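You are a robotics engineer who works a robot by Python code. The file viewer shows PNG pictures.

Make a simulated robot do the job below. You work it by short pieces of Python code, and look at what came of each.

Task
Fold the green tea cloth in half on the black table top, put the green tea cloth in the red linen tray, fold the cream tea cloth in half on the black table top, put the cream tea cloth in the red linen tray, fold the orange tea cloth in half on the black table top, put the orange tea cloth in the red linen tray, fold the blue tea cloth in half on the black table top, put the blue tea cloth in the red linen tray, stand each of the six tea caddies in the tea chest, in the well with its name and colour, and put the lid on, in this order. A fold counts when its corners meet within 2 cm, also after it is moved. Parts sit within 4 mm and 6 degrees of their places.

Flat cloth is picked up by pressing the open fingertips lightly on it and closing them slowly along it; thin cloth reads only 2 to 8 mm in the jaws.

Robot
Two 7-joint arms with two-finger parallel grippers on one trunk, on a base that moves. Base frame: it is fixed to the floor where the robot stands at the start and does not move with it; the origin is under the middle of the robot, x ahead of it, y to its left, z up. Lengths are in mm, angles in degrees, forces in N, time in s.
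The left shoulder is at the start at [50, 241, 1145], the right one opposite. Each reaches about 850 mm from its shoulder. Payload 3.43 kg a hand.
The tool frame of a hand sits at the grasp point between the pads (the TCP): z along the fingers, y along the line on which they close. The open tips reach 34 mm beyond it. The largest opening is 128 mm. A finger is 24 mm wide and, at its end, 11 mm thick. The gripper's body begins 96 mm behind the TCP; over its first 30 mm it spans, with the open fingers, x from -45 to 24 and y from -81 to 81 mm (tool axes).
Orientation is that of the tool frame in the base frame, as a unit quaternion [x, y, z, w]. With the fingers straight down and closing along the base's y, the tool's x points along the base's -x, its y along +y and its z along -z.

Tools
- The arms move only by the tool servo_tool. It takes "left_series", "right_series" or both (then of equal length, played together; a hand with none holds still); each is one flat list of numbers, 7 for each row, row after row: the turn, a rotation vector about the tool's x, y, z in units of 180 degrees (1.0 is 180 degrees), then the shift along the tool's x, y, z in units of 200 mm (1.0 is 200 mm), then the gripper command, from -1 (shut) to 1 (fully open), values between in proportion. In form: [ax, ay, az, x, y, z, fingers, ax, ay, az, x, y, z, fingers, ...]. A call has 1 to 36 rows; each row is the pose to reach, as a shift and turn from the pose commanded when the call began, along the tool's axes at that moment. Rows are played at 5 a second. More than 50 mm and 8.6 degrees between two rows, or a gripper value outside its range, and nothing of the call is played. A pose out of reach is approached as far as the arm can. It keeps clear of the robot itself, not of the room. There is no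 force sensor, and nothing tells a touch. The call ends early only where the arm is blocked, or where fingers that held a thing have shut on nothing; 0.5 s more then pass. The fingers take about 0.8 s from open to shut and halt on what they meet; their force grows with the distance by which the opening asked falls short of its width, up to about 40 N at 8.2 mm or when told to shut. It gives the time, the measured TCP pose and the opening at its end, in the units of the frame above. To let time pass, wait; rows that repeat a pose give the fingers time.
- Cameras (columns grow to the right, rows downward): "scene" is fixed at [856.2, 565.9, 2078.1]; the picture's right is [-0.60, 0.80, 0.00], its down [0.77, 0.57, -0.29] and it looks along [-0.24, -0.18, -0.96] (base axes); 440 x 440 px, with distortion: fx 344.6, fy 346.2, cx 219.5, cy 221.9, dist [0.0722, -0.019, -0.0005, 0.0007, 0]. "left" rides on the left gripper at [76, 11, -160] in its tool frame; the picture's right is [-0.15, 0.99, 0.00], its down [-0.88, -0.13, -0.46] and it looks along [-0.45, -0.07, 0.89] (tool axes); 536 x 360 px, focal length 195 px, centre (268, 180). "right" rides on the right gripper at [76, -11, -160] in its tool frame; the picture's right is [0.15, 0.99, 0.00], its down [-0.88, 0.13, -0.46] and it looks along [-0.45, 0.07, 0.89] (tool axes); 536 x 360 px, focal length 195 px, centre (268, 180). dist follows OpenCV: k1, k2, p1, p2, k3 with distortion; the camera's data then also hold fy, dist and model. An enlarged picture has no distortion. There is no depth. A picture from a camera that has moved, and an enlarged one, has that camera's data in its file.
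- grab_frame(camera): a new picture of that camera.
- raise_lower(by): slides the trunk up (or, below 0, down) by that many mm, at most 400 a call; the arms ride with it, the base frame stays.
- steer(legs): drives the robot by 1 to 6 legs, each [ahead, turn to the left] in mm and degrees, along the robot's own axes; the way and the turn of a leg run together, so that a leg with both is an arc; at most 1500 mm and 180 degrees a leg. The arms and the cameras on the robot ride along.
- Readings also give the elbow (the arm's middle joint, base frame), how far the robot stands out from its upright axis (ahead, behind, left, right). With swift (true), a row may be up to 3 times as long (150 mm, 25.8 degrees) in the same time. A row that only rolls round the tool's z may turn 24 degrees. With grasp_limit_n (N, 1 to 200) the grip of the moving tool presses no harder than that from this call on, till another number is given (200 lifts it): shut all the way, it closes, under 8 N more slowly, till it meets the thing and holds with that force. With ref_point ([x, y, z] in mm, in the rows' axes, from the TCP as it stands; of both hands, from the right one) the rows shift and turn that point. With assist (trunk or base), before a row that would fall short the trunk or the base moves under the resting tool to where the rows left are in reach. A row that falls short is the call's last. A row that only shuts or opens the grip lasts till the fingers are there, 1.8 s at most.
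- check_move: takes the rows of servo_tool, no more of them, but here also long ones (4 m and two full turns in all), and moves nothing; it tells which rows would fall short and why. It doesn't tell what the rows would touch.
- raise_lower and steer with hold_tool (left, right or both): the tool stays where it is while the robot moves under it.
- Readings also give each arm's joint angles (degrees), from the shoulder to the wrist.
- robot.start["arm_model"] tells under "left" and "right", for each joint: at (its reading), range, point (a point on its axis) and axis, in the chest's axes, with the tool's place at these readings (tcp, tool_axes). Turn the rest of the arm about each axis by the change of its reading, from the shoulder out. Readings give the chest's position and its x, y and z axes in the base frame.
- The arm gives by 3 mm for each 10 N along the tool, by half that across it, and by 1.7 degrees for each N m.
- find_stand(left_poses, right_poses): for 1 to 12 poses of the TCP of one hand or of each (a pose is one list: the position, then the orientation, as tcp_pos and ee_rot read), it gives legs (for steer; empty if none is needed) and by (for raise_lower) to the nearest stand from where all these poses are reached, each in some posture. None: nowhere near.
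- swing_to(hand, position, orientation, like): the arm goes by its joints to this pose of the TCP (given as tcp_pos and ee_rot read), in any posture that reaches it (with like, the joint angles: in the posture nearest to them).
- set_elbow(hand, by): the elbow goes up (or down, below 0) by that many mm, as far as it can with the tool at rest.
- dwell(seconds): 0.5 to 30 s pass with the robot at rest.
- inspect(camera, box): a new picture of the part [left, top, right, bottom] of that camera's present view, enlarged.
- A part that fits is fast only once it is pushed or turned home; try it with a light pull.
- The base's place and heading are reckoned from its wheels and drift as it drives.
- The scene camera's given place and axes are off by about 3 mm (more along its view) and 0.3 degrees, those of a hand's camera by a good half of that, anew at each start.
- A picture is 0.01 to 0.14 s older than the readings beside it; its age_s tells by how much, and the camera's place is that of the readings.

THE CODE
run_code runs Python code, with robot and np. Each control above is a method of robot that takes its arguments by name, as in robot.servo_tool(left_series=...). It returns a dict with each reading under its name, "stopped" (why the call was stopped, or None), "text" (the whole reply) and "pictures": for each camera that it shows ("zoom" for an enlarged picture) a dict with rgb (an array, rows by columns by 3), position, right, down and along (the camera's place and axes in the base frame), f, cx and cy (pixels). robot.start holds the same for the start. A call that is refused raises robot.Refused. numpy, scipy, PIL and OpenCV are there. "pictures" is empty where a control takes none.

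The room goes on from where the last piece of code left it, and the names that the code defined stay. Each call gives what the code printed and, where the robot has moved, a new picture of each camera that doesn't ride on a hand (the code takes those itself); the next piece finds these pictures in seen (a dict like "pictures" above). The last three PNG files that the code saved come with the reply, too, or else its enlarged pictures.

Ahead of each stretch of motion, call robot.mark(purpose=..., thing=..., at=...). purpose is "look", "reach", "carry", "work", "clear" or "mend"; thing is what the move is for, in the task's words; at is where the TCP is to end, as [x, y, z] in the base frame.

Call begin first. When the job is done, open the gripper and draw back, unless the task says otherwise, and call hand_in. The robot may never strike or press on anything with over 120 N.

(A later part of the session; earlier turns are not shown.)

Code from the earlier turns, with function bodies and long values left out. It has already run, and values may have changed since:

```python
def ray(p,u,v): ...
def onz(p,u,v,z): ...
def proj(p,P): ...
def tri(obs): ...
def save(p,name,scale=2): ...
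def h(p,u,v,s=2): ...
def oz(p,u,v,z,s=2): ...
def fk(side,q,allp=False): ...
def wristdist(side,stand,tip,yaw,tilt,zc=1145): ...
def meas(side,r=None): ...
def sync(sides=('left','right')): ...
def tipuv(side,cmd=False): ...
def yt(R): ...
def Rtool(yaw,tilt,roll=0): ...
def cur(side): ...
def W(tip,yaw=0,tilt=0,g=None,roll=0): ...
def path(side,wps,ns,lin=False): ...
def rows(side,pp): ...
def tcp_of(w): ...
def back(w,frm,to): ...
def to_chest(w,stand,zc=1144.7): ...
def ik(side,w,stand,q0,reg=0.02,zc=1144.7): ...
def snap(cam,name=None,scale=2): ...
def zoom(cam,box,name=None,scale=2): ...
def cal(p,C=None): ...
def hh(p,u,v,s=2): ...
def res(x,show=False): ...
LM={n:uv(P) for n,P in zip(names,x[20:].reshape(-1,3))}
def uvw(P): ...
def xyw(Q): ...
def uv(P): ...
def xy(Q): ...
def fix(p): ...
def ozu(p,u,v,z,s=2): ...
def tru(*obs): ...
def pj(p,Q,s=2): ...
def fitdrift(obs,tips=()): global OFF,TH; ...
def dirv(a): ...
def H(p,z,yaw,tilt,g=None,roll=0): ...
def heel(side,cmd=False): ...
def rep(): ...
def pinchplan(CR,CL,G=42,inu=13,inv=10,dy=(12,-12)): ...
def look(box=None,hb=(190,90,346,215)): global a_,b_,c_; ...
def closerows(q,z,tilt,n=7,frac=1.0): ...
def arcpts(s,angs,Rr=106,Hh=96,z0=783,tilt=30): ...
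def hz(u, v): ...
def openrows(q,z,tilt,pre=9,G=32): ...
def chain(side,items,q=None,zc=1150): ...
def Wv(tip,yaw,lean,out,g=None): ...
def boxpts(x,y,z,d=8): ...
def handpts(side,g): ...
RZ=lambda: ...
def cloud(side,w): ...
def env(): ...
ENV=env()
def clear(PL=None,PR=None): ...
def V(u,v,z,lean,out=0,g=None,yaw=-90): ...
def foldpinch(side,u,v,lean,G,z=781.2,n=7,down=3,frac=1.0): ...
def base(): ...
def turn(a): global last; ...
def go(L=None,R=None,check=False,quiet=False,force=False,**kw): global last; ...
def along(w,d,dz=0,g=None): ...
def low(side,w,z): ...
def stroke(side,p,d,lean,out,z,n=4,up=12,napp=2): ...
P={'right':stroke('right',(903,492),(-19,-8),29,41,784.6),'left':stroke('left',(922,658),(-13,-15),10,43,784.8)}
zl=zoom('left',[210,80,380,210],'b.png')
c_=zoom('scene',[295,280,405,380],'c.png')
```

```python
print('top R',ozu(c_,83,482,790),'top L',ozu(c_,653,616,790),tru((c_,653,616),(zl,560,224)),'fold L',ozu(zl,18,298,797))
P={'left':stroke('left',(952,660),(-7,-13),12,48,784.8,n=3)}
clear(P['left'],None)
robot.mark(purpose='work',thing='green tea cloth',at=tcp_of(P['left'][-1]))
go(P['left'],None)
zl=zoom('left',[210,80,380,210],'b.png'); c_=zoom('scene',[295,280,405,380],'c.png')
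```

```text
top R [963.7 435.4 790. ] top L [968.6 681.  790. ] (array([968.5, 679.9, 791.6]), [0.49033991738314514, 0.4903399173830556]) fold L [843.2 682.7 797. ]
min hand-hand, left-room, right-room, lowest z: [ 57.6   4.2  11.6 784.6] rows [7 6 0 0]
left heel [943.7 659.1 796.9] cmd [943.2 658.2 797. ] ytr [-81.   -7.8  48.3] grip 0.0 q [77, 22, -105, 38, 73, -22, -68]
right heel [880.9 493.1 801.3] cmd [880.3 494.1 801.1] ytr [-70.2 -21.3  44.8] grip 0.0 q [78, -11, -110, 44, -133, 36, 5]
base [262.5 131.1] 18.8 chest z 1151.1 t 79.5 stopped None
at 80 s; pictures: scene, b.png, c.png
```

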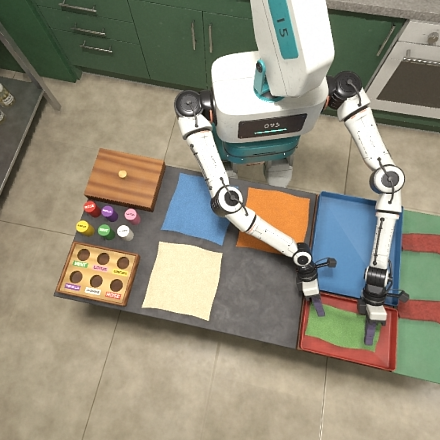

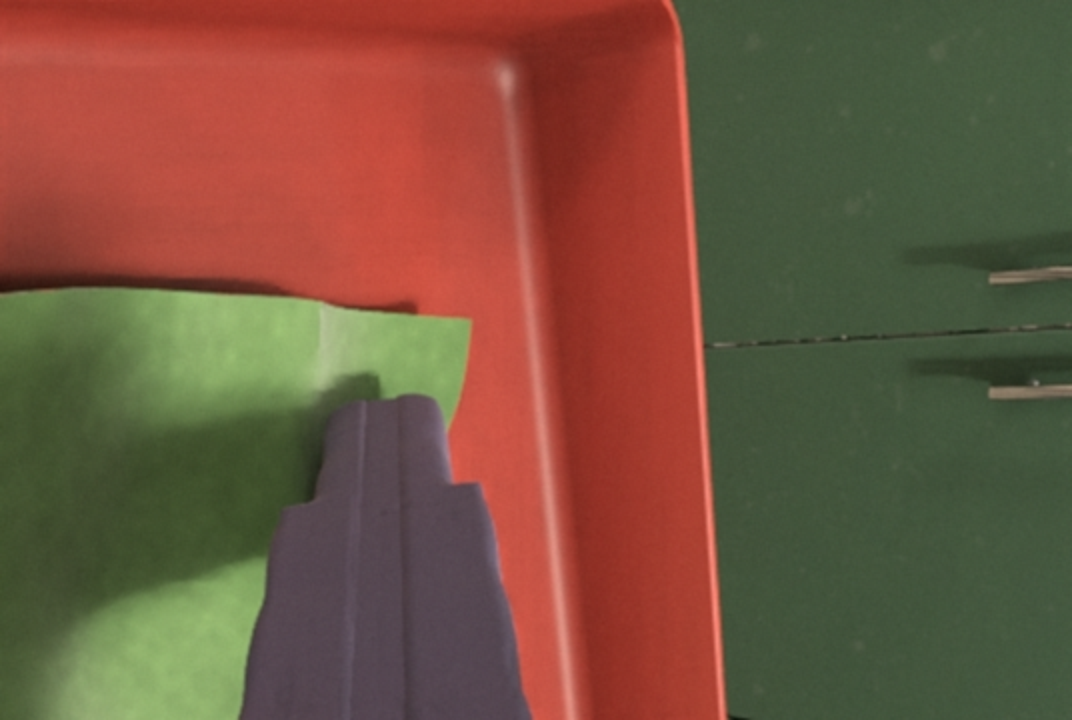

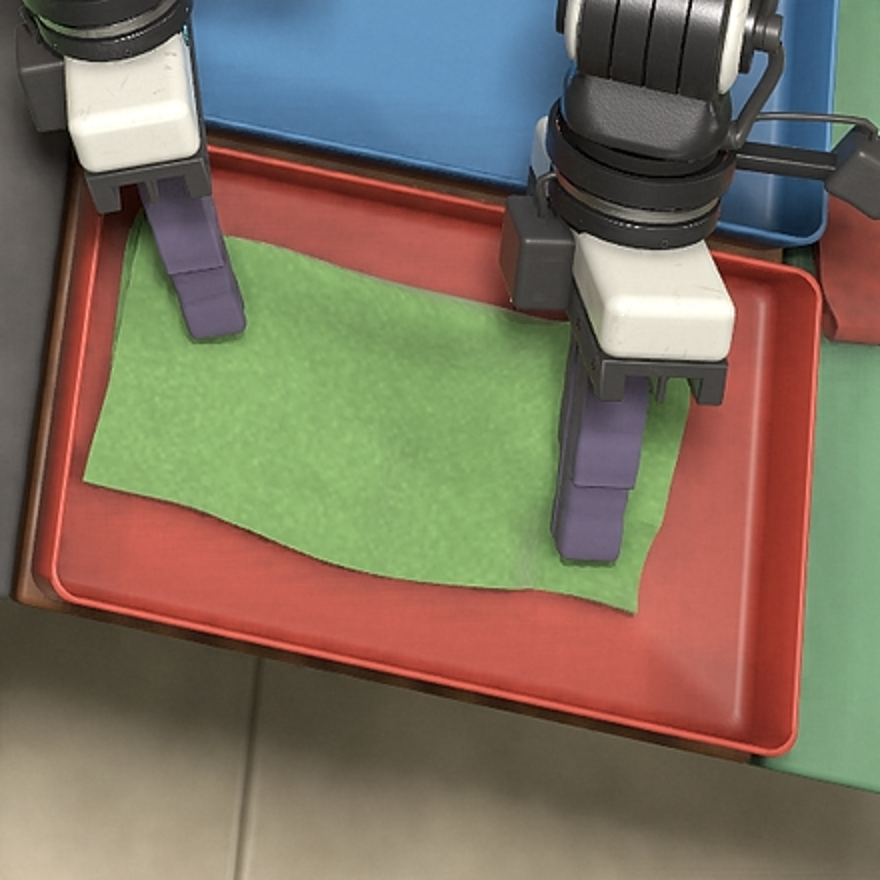

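```python
P={'left':path('left',[cur('left')+[0,0,10,0,0,0,0],V(945,690,835,-10,44,0)],[1,4]),'right':path('right',[cur('right')+[0,0,12,0,0,0,0],V(880,480,850,28,42,0)],[1,4])}
clear(P['left'],P['right'])
robot.mark(purpose='look',thing='green tea cloth',at=tcp_of(P['left'][-1]))
go(P['left'],P['right'])
zl=zoom('left',[190,100,350,230],'b.png'); c_=zoom('scene',[295,280,405,380],'c.png'); zr=zoom('right',[210,0,370,200],'a.png')
```

```text
min hand-hand, left-room, right-room, lowest z: [ 57.1  14.2  18.3 794.8] rows [0 0 0 0]
left 5 rows, max step [24.1  9.3]
Traceback (most recent call last):
  File "code68", line 5, in <module>
    go(P['left'],P['right'])
    ~~^^^^^^^^^^^^^^^^^^^^^^
  File "code60", line 11, in go
    if 'every row is in reach' not in t and not force: raise RuntimeError(t)
                                                       ^^^^^^^^^^^^^^^^^^^^^
RuntimeError: left hand would fall short: row 4, 5 (row 4: the arm is stretched; short by 5.0 mm and 2.0 degrees; no clear posture reaches the last pose from here; it does with the base 100.0 mm ahead and 0.0 to the left; with assist the robot looks for a place from which the rows are in reach)
at 80 s; pictures: scene
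```

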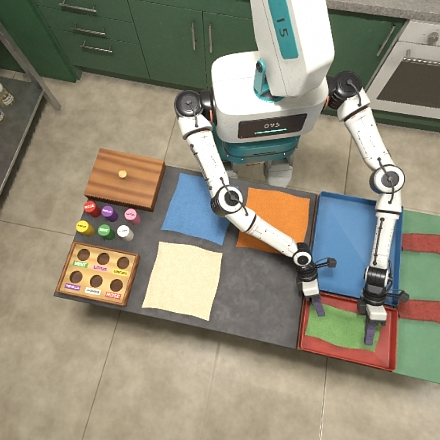

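```python
P={'left':path('left',[cur('left')+[0,0,10,0,0,0,0],V(915,665,830,0,44,0)],[1,3]),'right':path('right',[cur('right')+[0,0,12,0,0,0,0],V(875,480,845,28,42,0)],[1,3])}
robot.mark(purpose='clear',thing='green tea cloth',at=tcp_of(P['left'][-1]))
go(P['left'],P['right'])
zl=zoom('left',[210,110,330,200],'b.png'); c_=zoom('scene',[295,280,405,380],'c.png'); zr=zoom('right',[210,0,370,200],'a.png')
```

```text
left heel [915.7 676.1 830.1] cmd [915.  676.5 830. ] ytr [-90.2  -0.1  44. ] grip 0.0 q [77, 30, -90, 38, 101, -35, -108]
right heel [872.2 488.6 853.9] cmd [871.4 490.2 854.4] ytr [-70.5 -20.4  45.5] grip 0.0 q [84, -7, -108, 55, -133, 44, 8]
base [262.5 131.1] 18.8 chest z 1151.1 t 80.8 stopped None
at 81 s; pictures: scene, b.png, c.png, a.png
```

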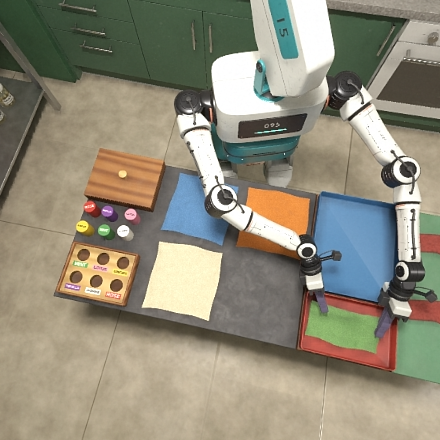

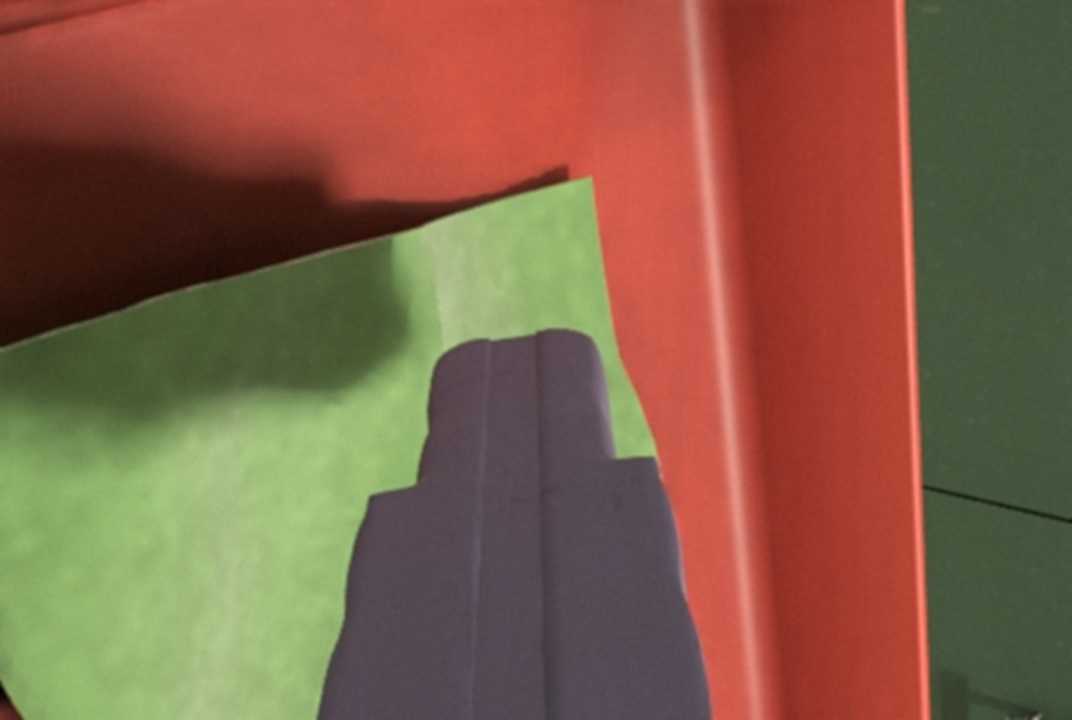

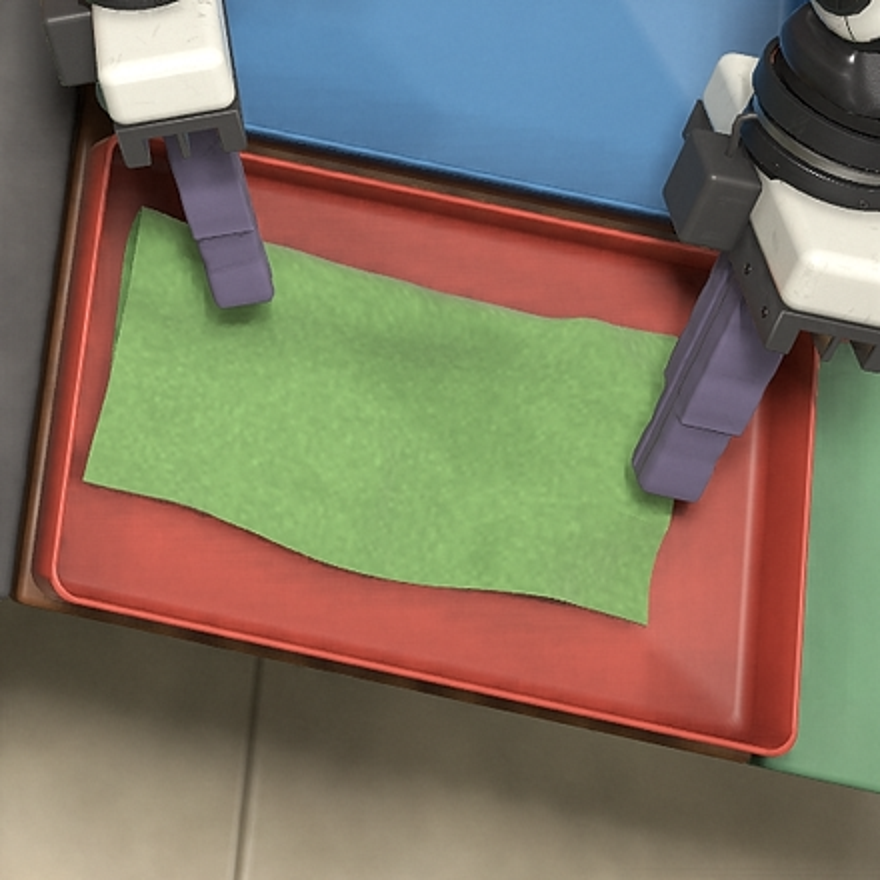

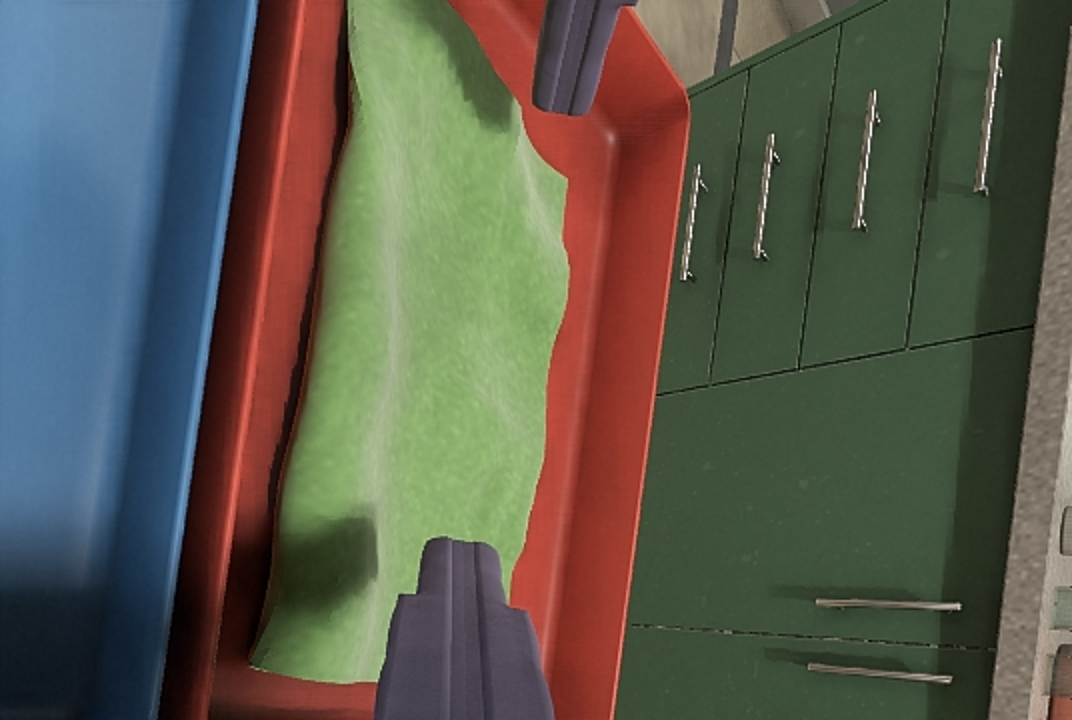

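```python
print('top R',ozu(c_,83,482,790),'top L',tru((c_,647,625),(zl,591,178)))
a=low('left',V(900,660,800,4,36,0),785.2); b=a+[-24,-3,0,0,0,0,0]
P={'left':np.vstack([path('left',[a+[0,0,10,0,0,0,0],a],[3,2]),[a+(b-a)*k/5 for k in range(1,6)]])}
clear(P['left'],None)
robot.mark(purpose='work',thing='green tea cloth',at=tcp_of(P['left'][-1]))
go(P['left'],None)
zl=zoom('left',[230,80,380,190],'b.png'); c_=zoom('scene',[295,280,405,380],'c.png')
```

```text
top R [963.7 435.4 790. ] top L (array([972.6, 678.2, 790.3]), [0.45423974271170103, 0.4542397427118132])
min hand-hand, left-room, right-room, lowest z: [105.5  11.7  40.5 785.2] rows [7 9 0 4]
left heel [875.6 669.1 793.6] cmd [875.5 668.5 793.6] ytr [-87.6  -3.1  36. ] grip 0.0 q [80, 33, -101, 49, 91, -36, -89]
right heel [872.  489.8 854.5] cmd [871.4 490.2 854.4] ytr [-70.4 -20.4  45.5] grip 0.0 q [84, -8, -108, 55, -133, 44, 8]
base [262.5 131.1] 18.8 chest z 1151.7 t 83.1 stopped None
at 83 s; pictures: scene, b.png, c.png
```

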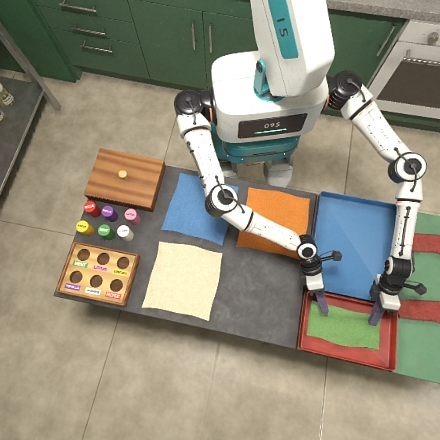

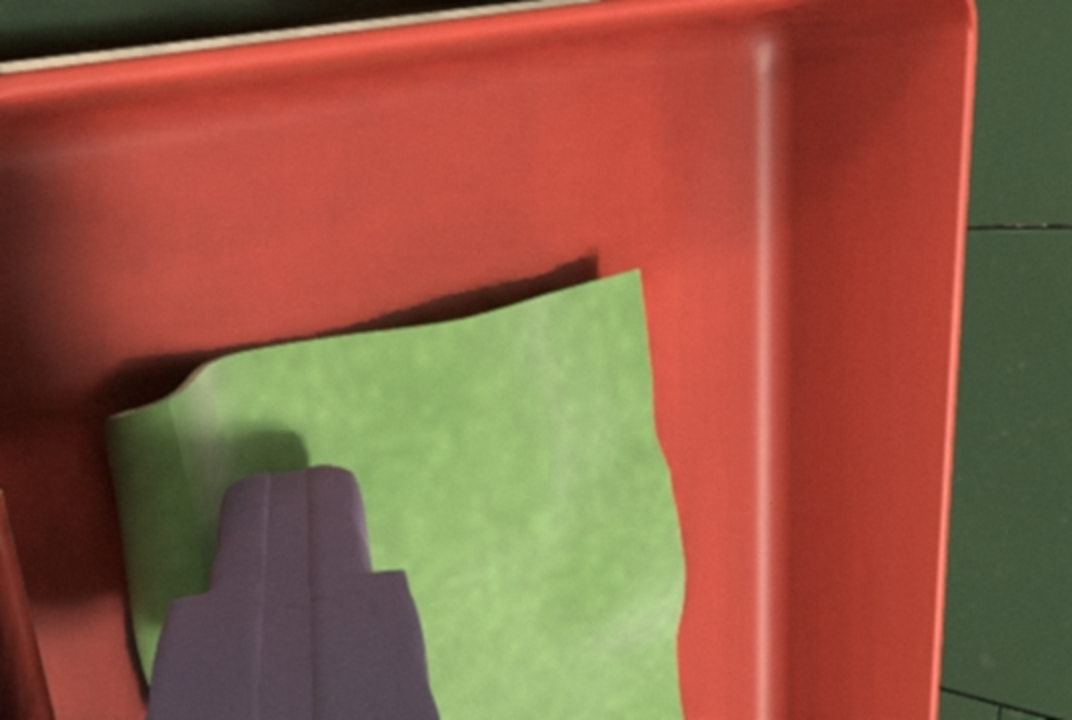

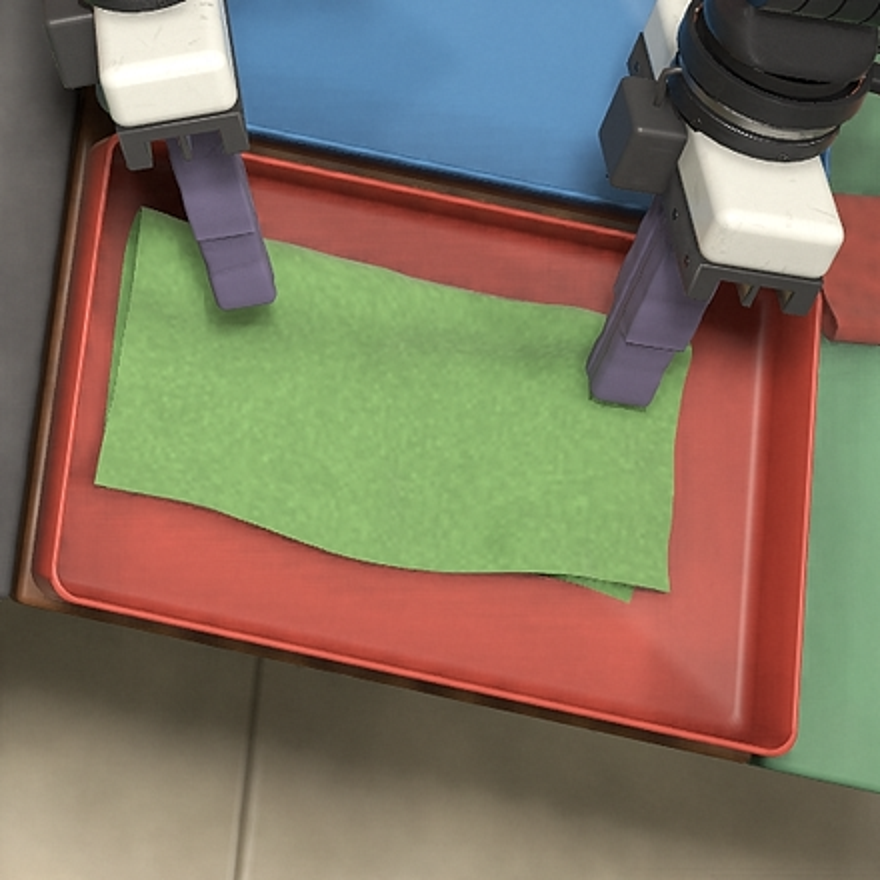

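```python
print('top R',ozu(c_,95,485,790),'top L',tru((c_,669,592),(zl,640,270)),'low L',ozu(c_,631,602,787))
b=cur('left')+[5,-8,0,0,0,0,0]
P={'left':path('left',[b,b+[0,0,15,0,0,0,0],V(875,650,850,4,38,0)],[3,1,2],lin=True)}
go(P['left'],None)
zl=zoom('left',[200,100,350,210],'b.png'); c_=zoom('scene',[295,280,405,380],'c.png')
```

```text
top R [963.9 440.7 790. ] top L (array([957.6, 684.8, 794.7]), [0.27768978509192777, 0.2776897850920318]) low L [964.8 672.6 787. ]
left heel [874.7 661.8 851.2] cmd [874.5 661.5 851.4] ytr [-87.5  -2.9  37.7] grip 0.0 q [87, 37, -103, 59, 88, -39, -82]
right heel [872.2 489.8 854.4] cmd [871.4 490.2 854.4] ytr [-70.5 -20.4  45.5] grip 0.0 q [84, -8, -108, 55, -133, 44, 8]
base [262.5 131.1] 18.8 chest z 1151.4 t 84.8 stopped None
at 85 s; pictures: scene, b.png, c.png
```

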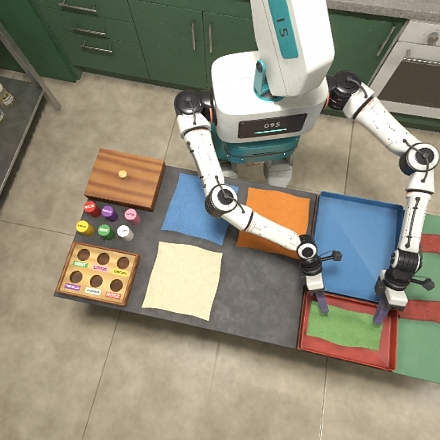

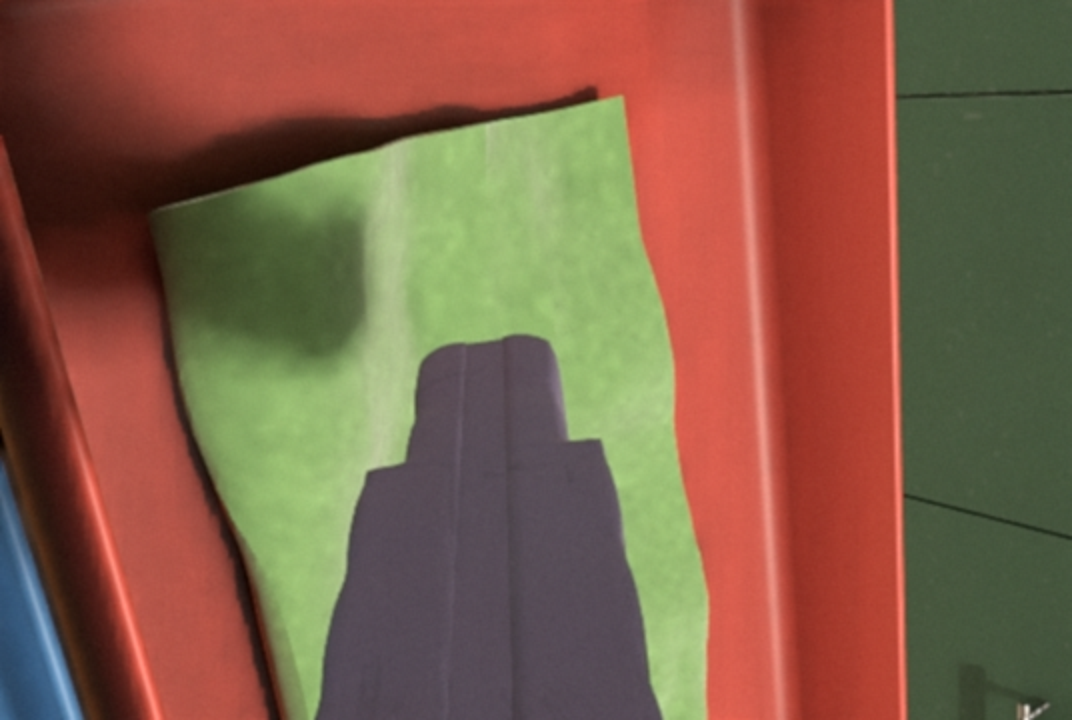

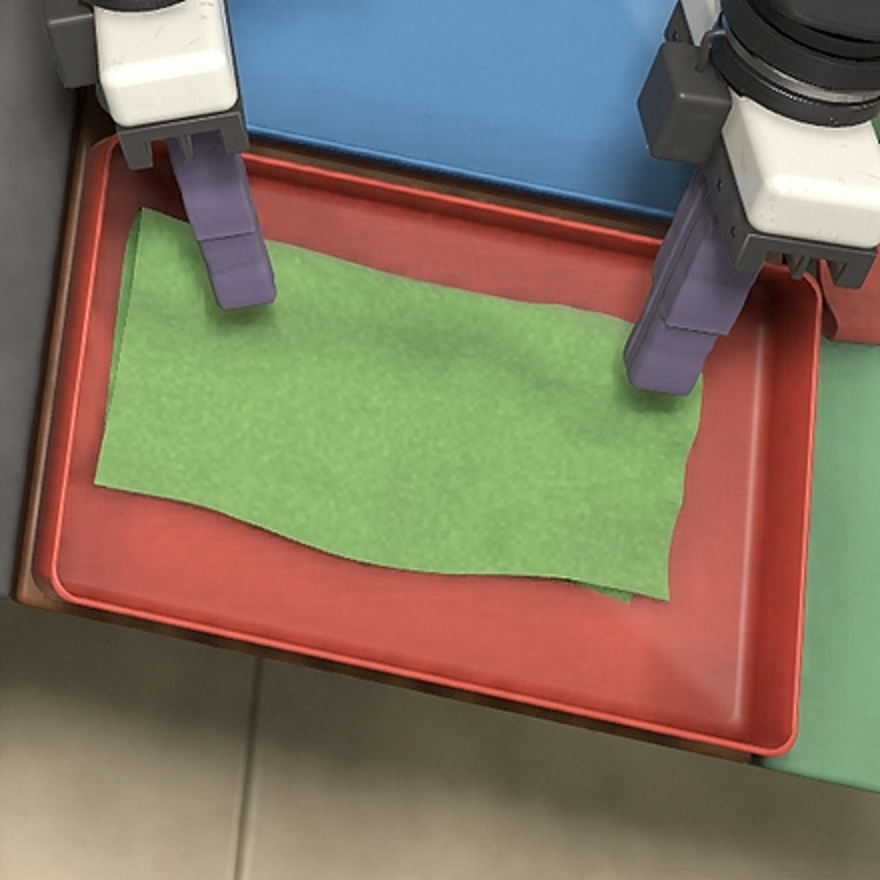

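```python
print('top L',tru((c_,669,601),(zl,623,96)),'low L',ozu(c_,630,602,787))
a=low('left',V(942,640,800,10,45,0),785.0); b=a+[0,-11,0,0,0,0,0]
P={'left':np.vstack([path('left',[a+[-5,0,12,0,0,0,0],a],[3,2]),[a+(b-a)*k/3 for k in range(1,4)],b+[0,0,14,0,0,0,0],b+[-15,0,40,0,0,0,0]])}
clear(P['left'],None)
robot.mark(purpose='work',thing='green tea cloth',at=tcp_of(b))
go(P['left'],None)
zl=zoom('left',[200,80,350,200],'b.png'); c_=zoom('scene',[295,280,405,380],'c.png')
```

```text
top L (array([961.1, 685.6, 793. ]), [0.39293963928857484, 0.39293963928880304]) low L [964.8 672.2 787. ]
min hand-hand, left-room, right-room, lowest z: [ 46.7  12.4  40.5 785. ] rows [8 5 0 4]
left heel [926.  641.1 836.1] cmd [925.6 640.3 836.4] ytr [-83.   -6.9  45.3] grip 0.0 q [85, 28, -109, 52, 72, -29, -62]
right heel [872.3 489.7 854.4] cmd [871.4 490.2 854.4] ytr [-70.6 -20.5  45.5] grip 0.0 q [84, -8, -108, 55, -133, 44, 8]
base [262.5 131.1] 18.8 chest z 1151.0 t 87.3 stopped None
at 87 s; pictures: scene, b.png, c.png
```

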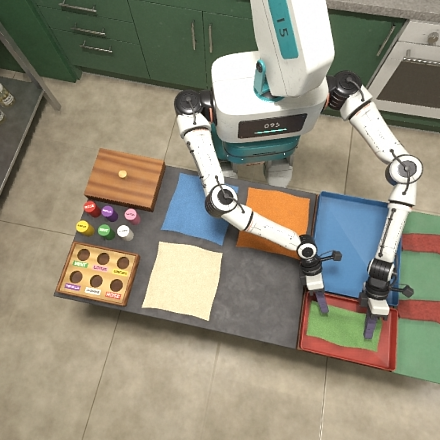

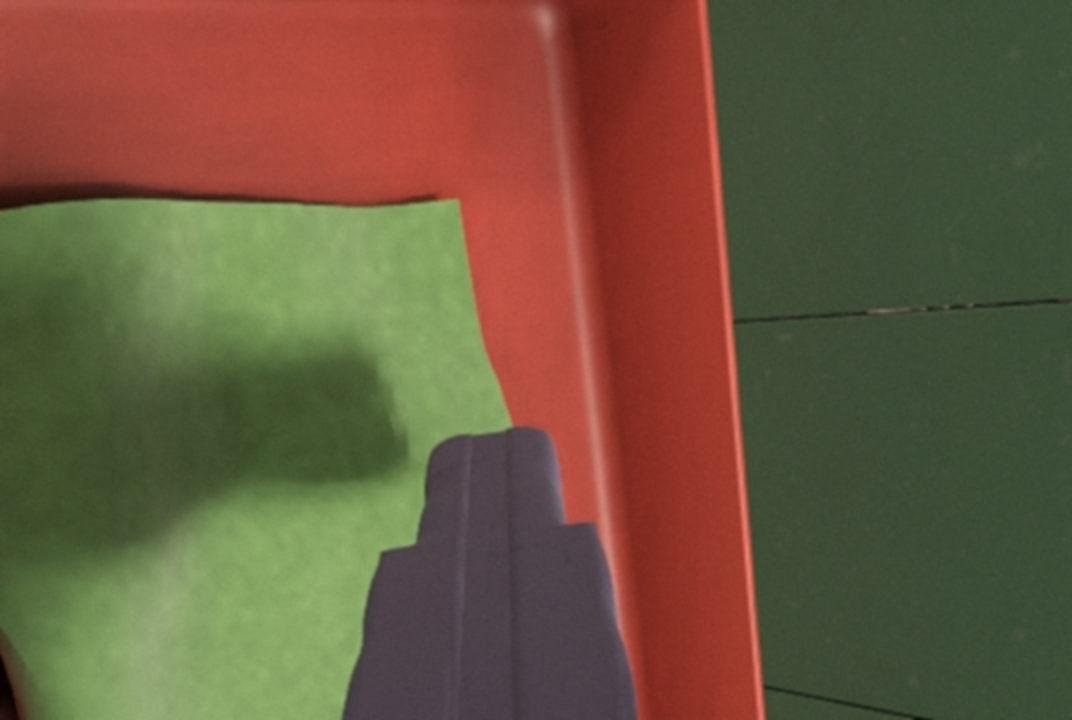

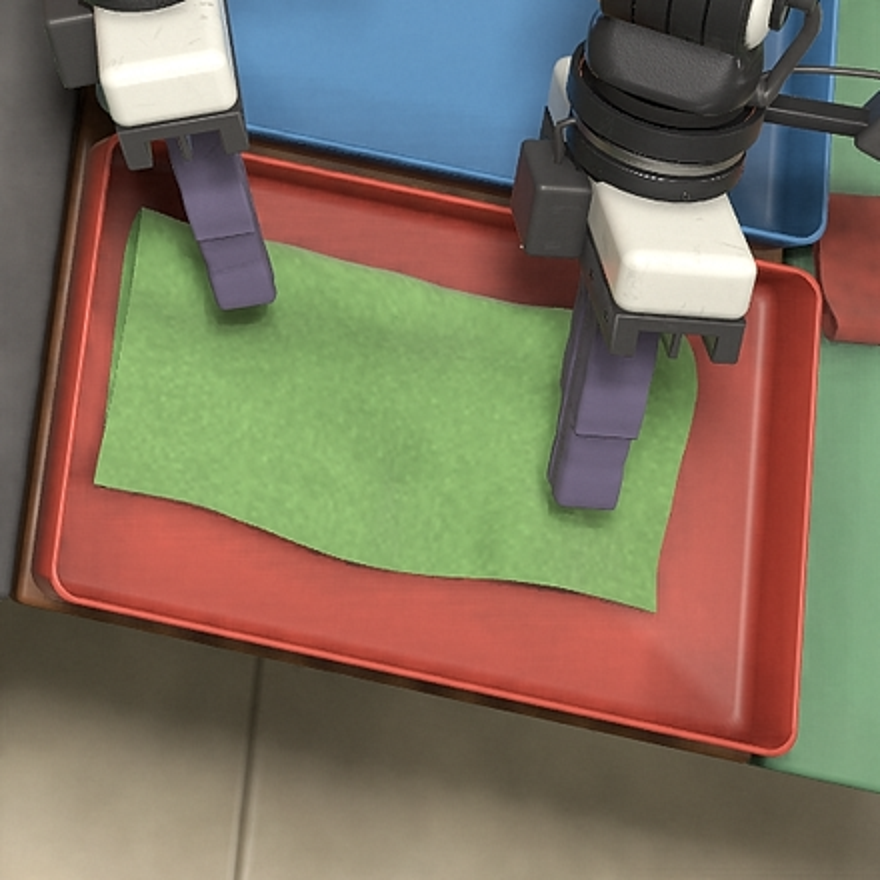

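```python
print('top L',tru((c_,656,612),(zl,459,199)),'top R',ozu(c_,95,485,790))
pp=pinchplan(LM['cBL'],LM['cBR'],G=40,inu=13,inv=11,dy=(10,-14)); print(pp)
stC=np.r_[base()[:2],-7.]
wR=back(H(pp['right']['p']-[50,0],895,pp['right']['yaw'],30,40),stC,base()); wL=back(H(pp['left']['p']-[50,0],895,pp['left']['yaw'],30,40),stC,base()); print(wR,wL,cur('right'),cur('left'))
mR=cur('right')+(wR-cur('right'))*.25; mR[2]=895; mL=cur('left')+(wL-cur('left'))*.25; mL[2]=895
P={'right':path('right',[mR,wR],[4,12]),'left':path('left',[mL,wL],[4,12])}
clear(P['left'],P['right']); go(P['left'],P['right'],check=True)
```

```text
top L (array([966.7, 681.2, 791.8]), [0.25062502716170026, 0.25062502716157664]) top R [963.9 440.7 790. ]
{'right': {'yaw': np.float64(10.817108029571816), 'c': array([-0.2,  1. ]), 'p': array([ 974.5, -117.7]), 'G': 40}, 'left': {'yaw': np.float64(-13.182891970428184), 'c': array([-0.2, -1. ]), 'p': array([970.2,  57.2]), 'G': 40}}
[974.7 201.1 900.8  36.6  30.    0.   40. ] [896.5 352.9 900.8  12.6  30.    0.   40. ] [875.  480.  850.4 -70.4 -20.4  45.6   0. ] [927.  629.  835.  -82.9  -7.1  45.4   0. ]
min hand-hand, left-room, right-room, lowest z: [ 39.9  66.2  39.2 844.7] rows [10 10  0  0]
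left 16 rows, max step [28.   7.2]
right 16 rows, max step [26.   8.7]
every row is in reach
at 87 s; pictures: scene
```

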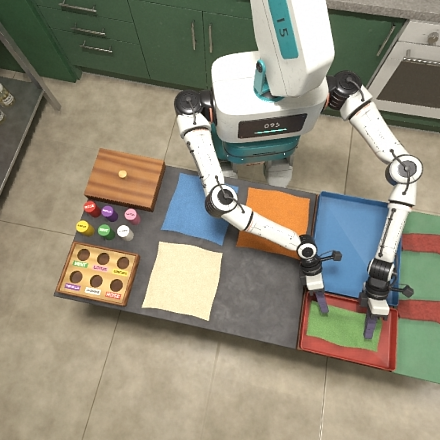

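```python
P={'right':path('right',[mR,wR],[4,13]),'left':path('left',[mL,wL],[4,13])}
robot.mark(purpose='reach',thing='cream tea cloth',at=tcp_of(H(pp['right']['p']-[50,0],895,pp['right']['yaw'],30,40)))
go(P['left'],P['right'],quiet=True)
turn(-26)
pl5=snap('left','a.png'); pr5=snap('right','b.png'); c_=zoom('scene',[130,230,240,335],'c.png')
```

```text
right 17 rows, max step [26.2  8.8]
Traceback (most recent call last):
  File "code74", line 4, in <module>
    go(P['left'],P['right'],quiet=True)
    ~~^^^^^^^^^^^^^^^^^^^^^^^^^^^^^^^^^
  File "code60", line 12, in go
    last=robot.servo_tool(**a,**kw)
Refused: row 1 steps farther than a row can; nothing moved
at 87 s; pictures: scene
```

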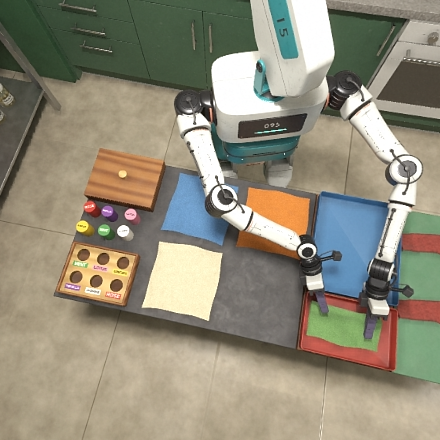

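```python
P={'right':path('right',[mR,wR],[5,12]),'left':path('left',[mL,wL],[5,12])}
go(P['left'],P['right'],quiet=True)
turn(-26)
pl5=snap('left','a.png'); pr5=snap('right','b.png'); c_=zoom('scene',[130,230,240,335],'c.png')
```

```text
left heel [922.1  55.7 894.6] cmd [922.1  55.7 894.6] ytr [-13.3  29.8  -0.2] grip 40.0 q [94, 7, -101, 65, 74, -64, 58]
right heel [ 925.  -119.9  895.1] cmd [ 925.  -119.9  895.1] ytr [10.6 29.8  0. ] grip 40.0 q [95, 30, -103, 71, -96, 55, -153]
base [265.3 130.6] -7.1 chest z 1151.5 t 92.9 stopped None
at 93 s; pictures: scene, a.png, b.png, c.png
```

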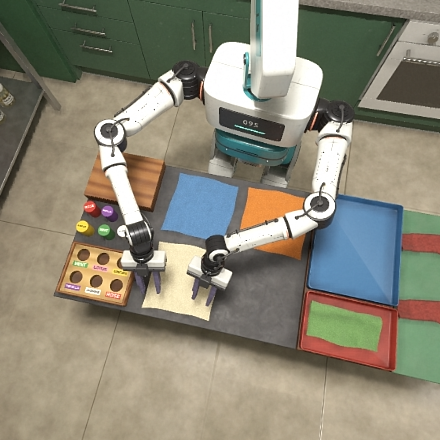

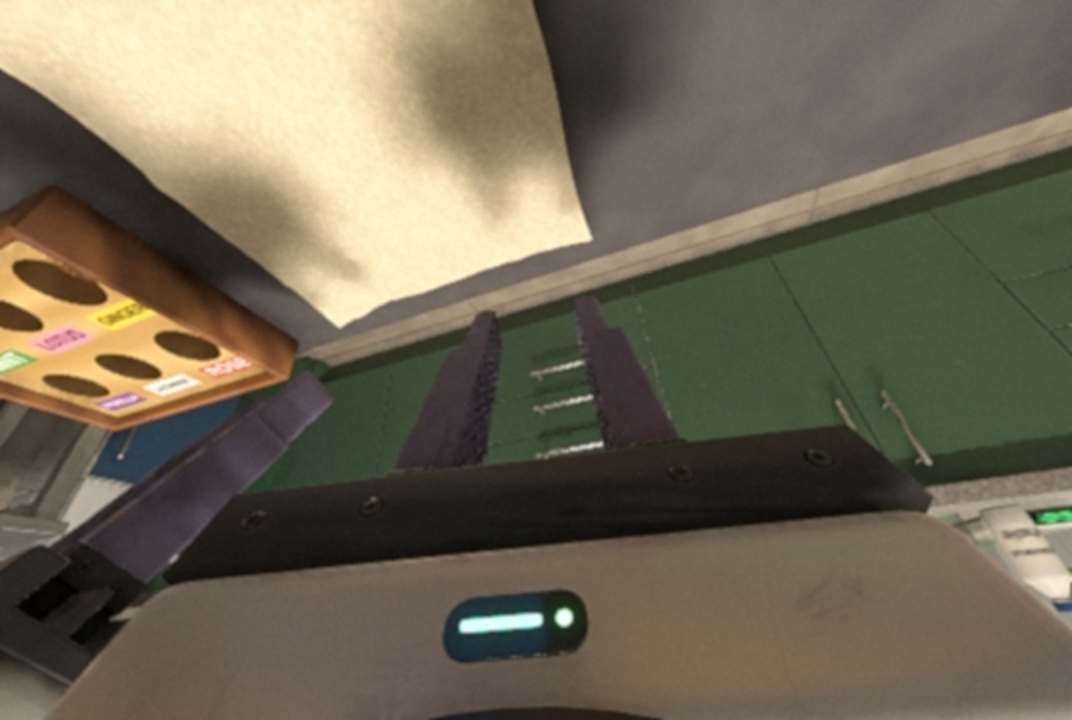

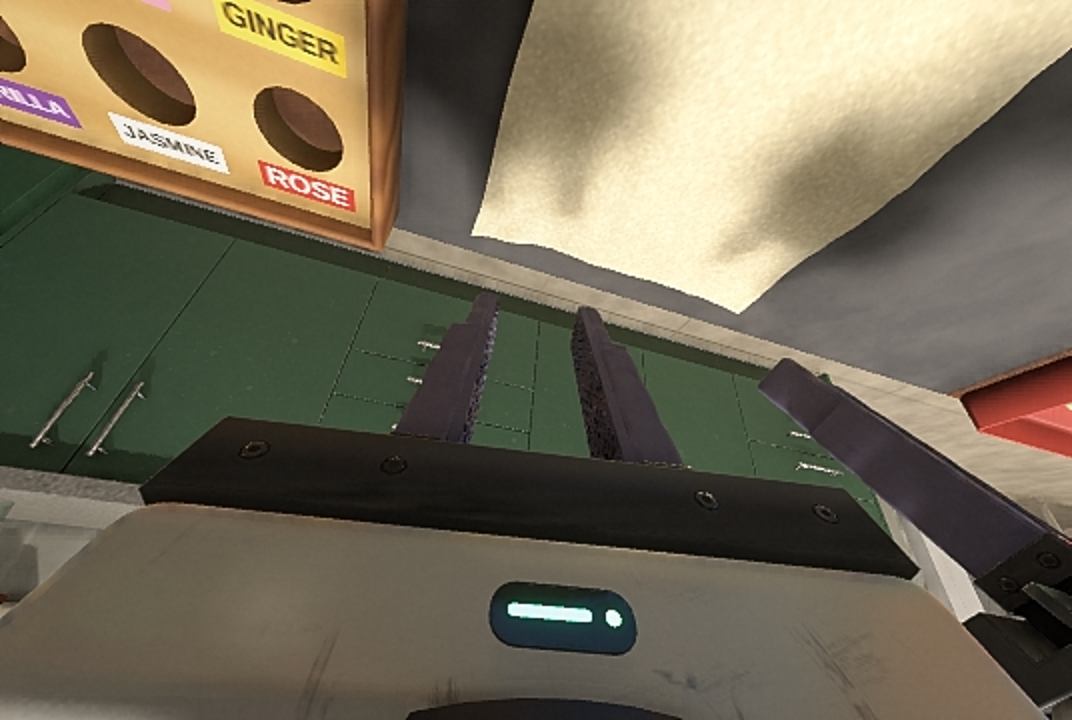

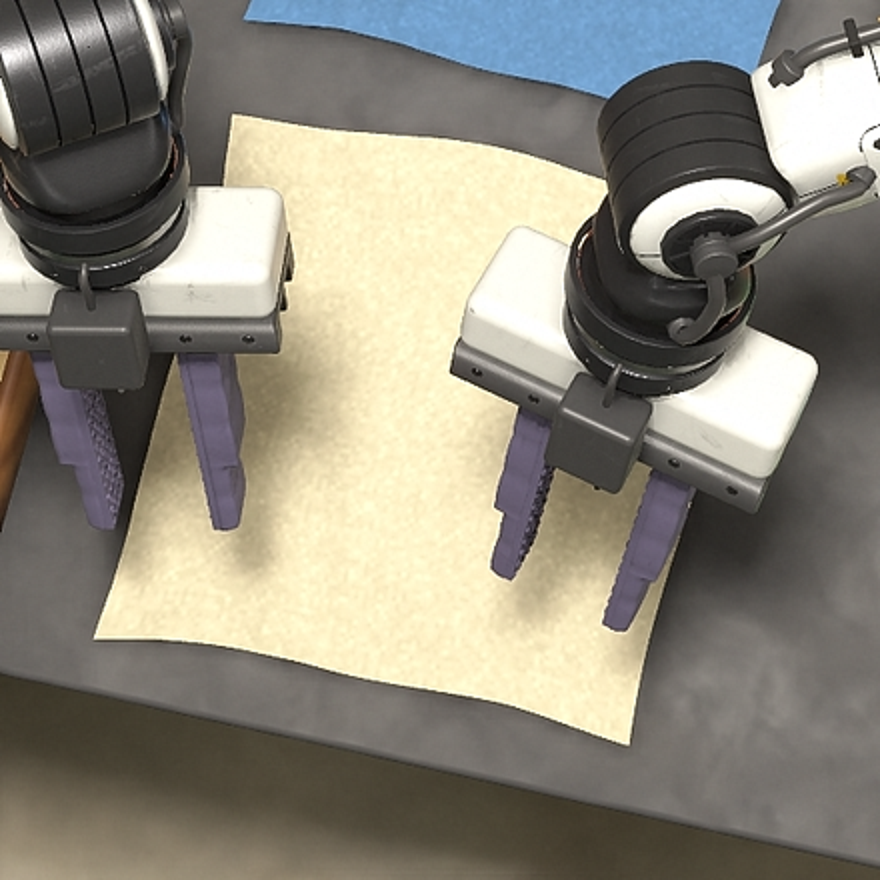

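```python
ZC=783.5
CR=ozu(c_,93,639,ZC); CL=ozu(c_,629,745,ZC); print(CR,CL,LM['cBL'],LM['cBR'])
fitdrift([(pl5,340,328,CR),(pl5,592,239,CL),(pr5,471,235,CR),(pr5,738,314,CL),(pr5,299,129,LM['w_rose'])],
         [(c_,102,529,'right',[-10.85,-26,34]),(c_,226,530,'right',[-10.85,26,34]),(c_,502,578,'left',[-10.85,-26,34]),(c_,614,631,'left',[-10.85,26,34])])
pp=pinchplan(CR,CL,G=40,inu=13,inv=11,dy=(10,-14))
ZP=781.3
P={s:np.vstack([path(s,[H(pp[s]['p']-[6,0],812,pp[s]['yaw'],30,40),H(pp[s]['p'],ZP,pp[s]['yaw'],30,40)],[3,4]),[H(pp[s]['p'],ZP,pp[s]['yaw'],30,40)],closerows(pp[s],ZP,30,7,frac=0.55)]) for s in pp}
clear(P['left'],P['right'])
robot.mark(purpose='reach',thing='cream tea cloth',at=tcp_of(P['right'][-1]))
go(P['left'],P['right'])
look([130,230,240,335])
```

```text
[ 992.7 -155.6  783.5] [988.7  94.3 783.5] [ 992.6 -154.5  786.4] [989.   94.2 785.2]
drift [-0.55, 1.61, -0.44] 
 [[-1.5  0.5 -1.9]
 [-1.  -0.3 -0.9]
 [-1.3 -1.  -1.1]
 [-1.1 -0.8 -1.8]
 [ 1.5  0.5  0.8]
 [-0.5  0.1  0. ]
 [-0.4  0.1  0. ]
 [-1.3 -0.8  0.2]
 [-1.2 -0.4  0.1]]
min hand-hand, left-room, right-room, lowest z: [ 43.  220.4  48.2 781. ] rows [15 15  7  7]
left heel [967.8  46.9 781.8] cmd [967.7  47.9 781.3] ytr [-13.   30.3  -0.2] grip 2.0 q [79, -7, -100, 32, 71, -52, 43]
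right heel [ 972.2 -109.7  782.1] cmd [ 972.7 -109.4  781.3] ytr [11.  30.   0.1] grip 2.0 q [81, 17, -101, 44, -93, 45, -166]
base [264.8 132.2] -6.7 chest z 1151.5 t 96.7 stopped None
at 97 s; pictures: scene, rl.png, s.png
```

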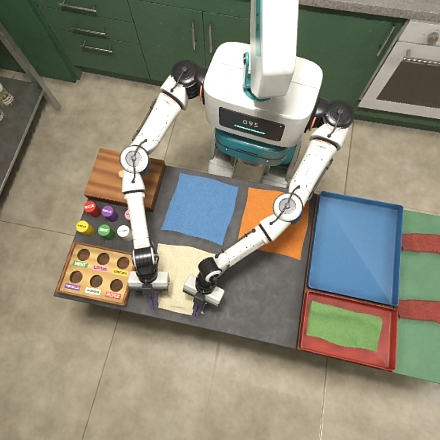

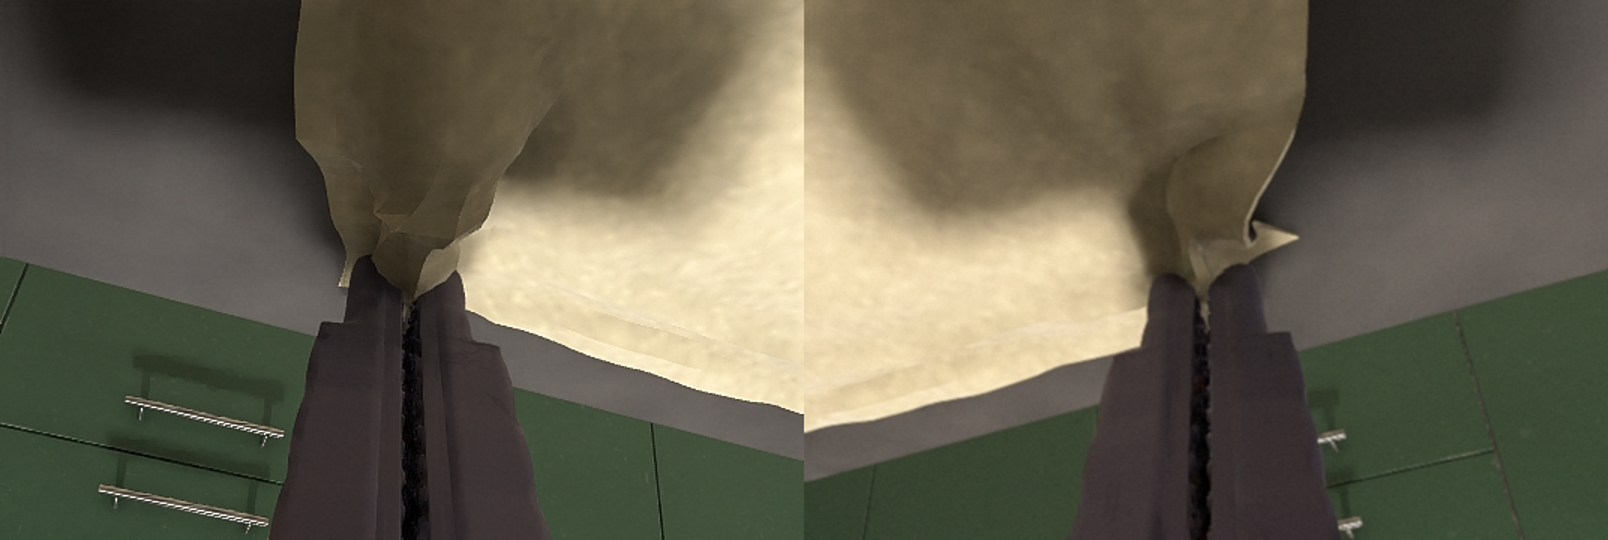

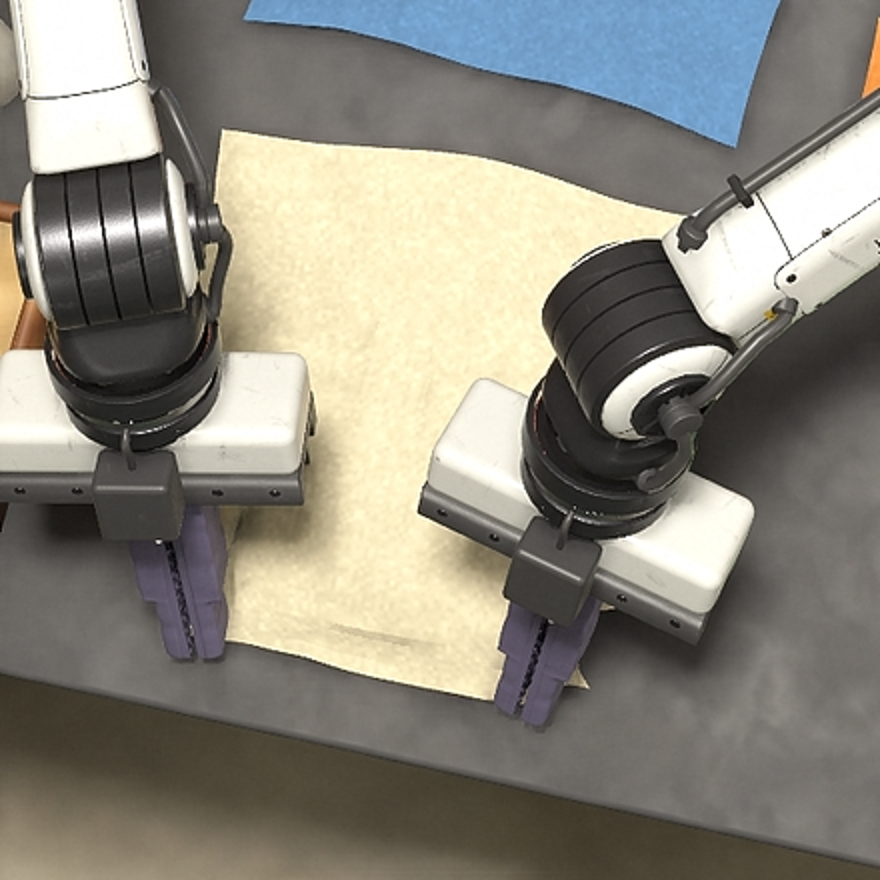

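```python
NR=ozu(c_,222,129,ZC); print(NR,ozu(c_,675,213,ZC))
def foldarc(s,uend,v,y1,t0=30):
    h=heel(s,True); y0=pp[s]['yaw']; d=h[0]-uend
    pts=[(0.04,800),(0.24,846),(0.50,868),(0.76,862),(0.89,838),(1.0,818)]
    return path(s,[H((h[0]-f*d,h[1]+(v-h[1])*min(1,f*3)),z,y0+(y1-y0)*f,t0+(56-t0)*min(1,f*1.2),0) for f,z in pts],[2,2,2,2,2,2])
P={'right':foldarc('right',820,-110,6),'left':foldarc('left',816,41,-7)}
clear(P['left'],P['right'])
robot.mark(purpose='work',thing='cream tea cloth',at=tcp_of(P['right'][-1]))
go(P['left'],P['right'])
look([140,225,230,305],hb=(130,40,406,225))
```

```text
[ 748.6 -159.   783.5] [745.   64.  783.5]
min hand-hand, left-room, right-room, lowest z: [ 40.1 215.2  54.7 787.7] rows [11 11 11  0]
Traceback (most recent call last):
  File "code77", line 10, in <module>
    go(P['left'],P['right'])
    ~~^^^^^^^^^^^^^^^^^^^^^^
  File "code60", line 11, in go
    if 'every row is in reach' not in t and not force: raise RuntimeError(t)
                                                       ^^^^^^^^^^^^^^^^^^^^^
RuntimeError: right hand would fall short: row 11, 12 (row 11: joint 5 at its end (1 is at the shoulder); short by 8.0 mm and 1.0 degrees; another posture of the arm reaches the last pose; with assist the robot looks for a place from which the rows are in reach)
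at 97 s; pictures: scene
```

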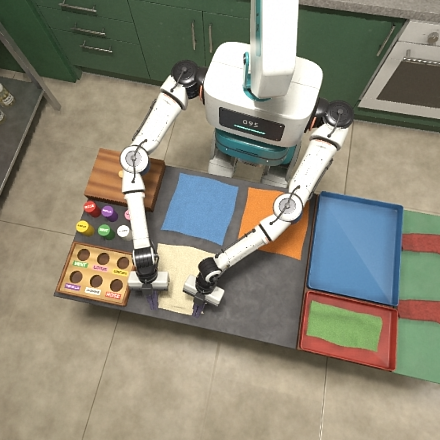

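```python
def foldarc(s,uend,v,y1,t0=30,t1=56):
    h=heel(s,True); y0=pp[s]['yaw']; d=h[0]-uend
    pts=[(0.04,800),(0.24,846),(0.50,868),(0.76,862),(0.89,838),(1.0,818)]
    return path(s,[H((h[0]-f*d,h[1]+(v-h[1])*min(1,f*3)),z,y0+(y1-y0)*f,t0+(t1-t0)*min(1,f*1.2),0) for f,z in pts],[2,2,2,2,2,2])
for y1,t1 in ((0,56),(-3,56),(3,52),(0,52),(6,50),(2,48)):
    P={'right':foldarc('right',820,-110,y1,t1=t1),'left':foldarc('left',816,41,-10)}
    print(y1,t1); clear(P['left'],P['right']); go(P['left'],P['right'],check=True)
```

```text
0 56
min hand-hand, left-room, right-room, lowest z: [ 35.3 220.6  73.3 787.7] rows [11 11  0  0]
left 12 rows, max step [30.6  4.6]
right 12 rows, max step [30.7  4.9]
right hand would fall short: row 10, 11, 12 (row 10: joint 5 at its end (1 is at the shoulder); short by 16.0 mm and 1.0 degrees; another posture of the arm reaches the last pose; with assist the robot looks for a place from which the rows are in reach)
-3 56
min hand-hand, left-room, right-room, lowest z: [ 30.2 220.6  73.3 787.7] rows [11 11  0  0]
left 12 rows, max step [30.6  4.6]
right 12 rows, max step [30.7  5. ]
right hand would fall short: row 10, 11, 12 (row 10: joint 5 at its end (1 is at the shoulder); short by 16.0 mm and 1.0 degrees; another posture of the arm reaches the last pose; with assist the robot looks for a place from which the rows are in reach)
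3 52
min hand-hand, left-room, right-room, lowest z: [ 40.5 220.6  68.4 787.7] rows [11 11 11  0]
left 12 rows, max step [30.6  4.6]
right 12 rows, max step [30.5  4.1]
every row is in reach
0 52
min hand-hand, left-room, right-room, lowest z: [ 35.5 220.6  73.4 787.7] rows [11 11  0  0]
left 12 rows, max step [30.6  4.6]
right 12 rows, max step [30.5  4.2]
right hand would fall short: row 12 (row 12: joint 5 at its end (1 is at the shoulder); short by 4.0 mm and 0.0 degrees; another posture of the arm reaches the last pose; with assist the robot looks for a place from which the rows are in reach)
6 50
min hand-hand, left-room, right-room, lowest z: [ 43.1 220.6  63.1 787.7] rows [ 0 11 11  0]
left 12 rows, max step [30.6  4.6]
right 12 rows, max step [30.5  3.6]
every row is in reach
2 48
min hand-hand, left-room, right-room, lowest z: [ 38.8 220.6  73.5 787.7] rows [11 11  0  0]
left 12 rows, max step [30.6  4.6]
right 12 rows, max step [30.4  3.4]
every row is in reach
at 97 s; pictures: scene
```

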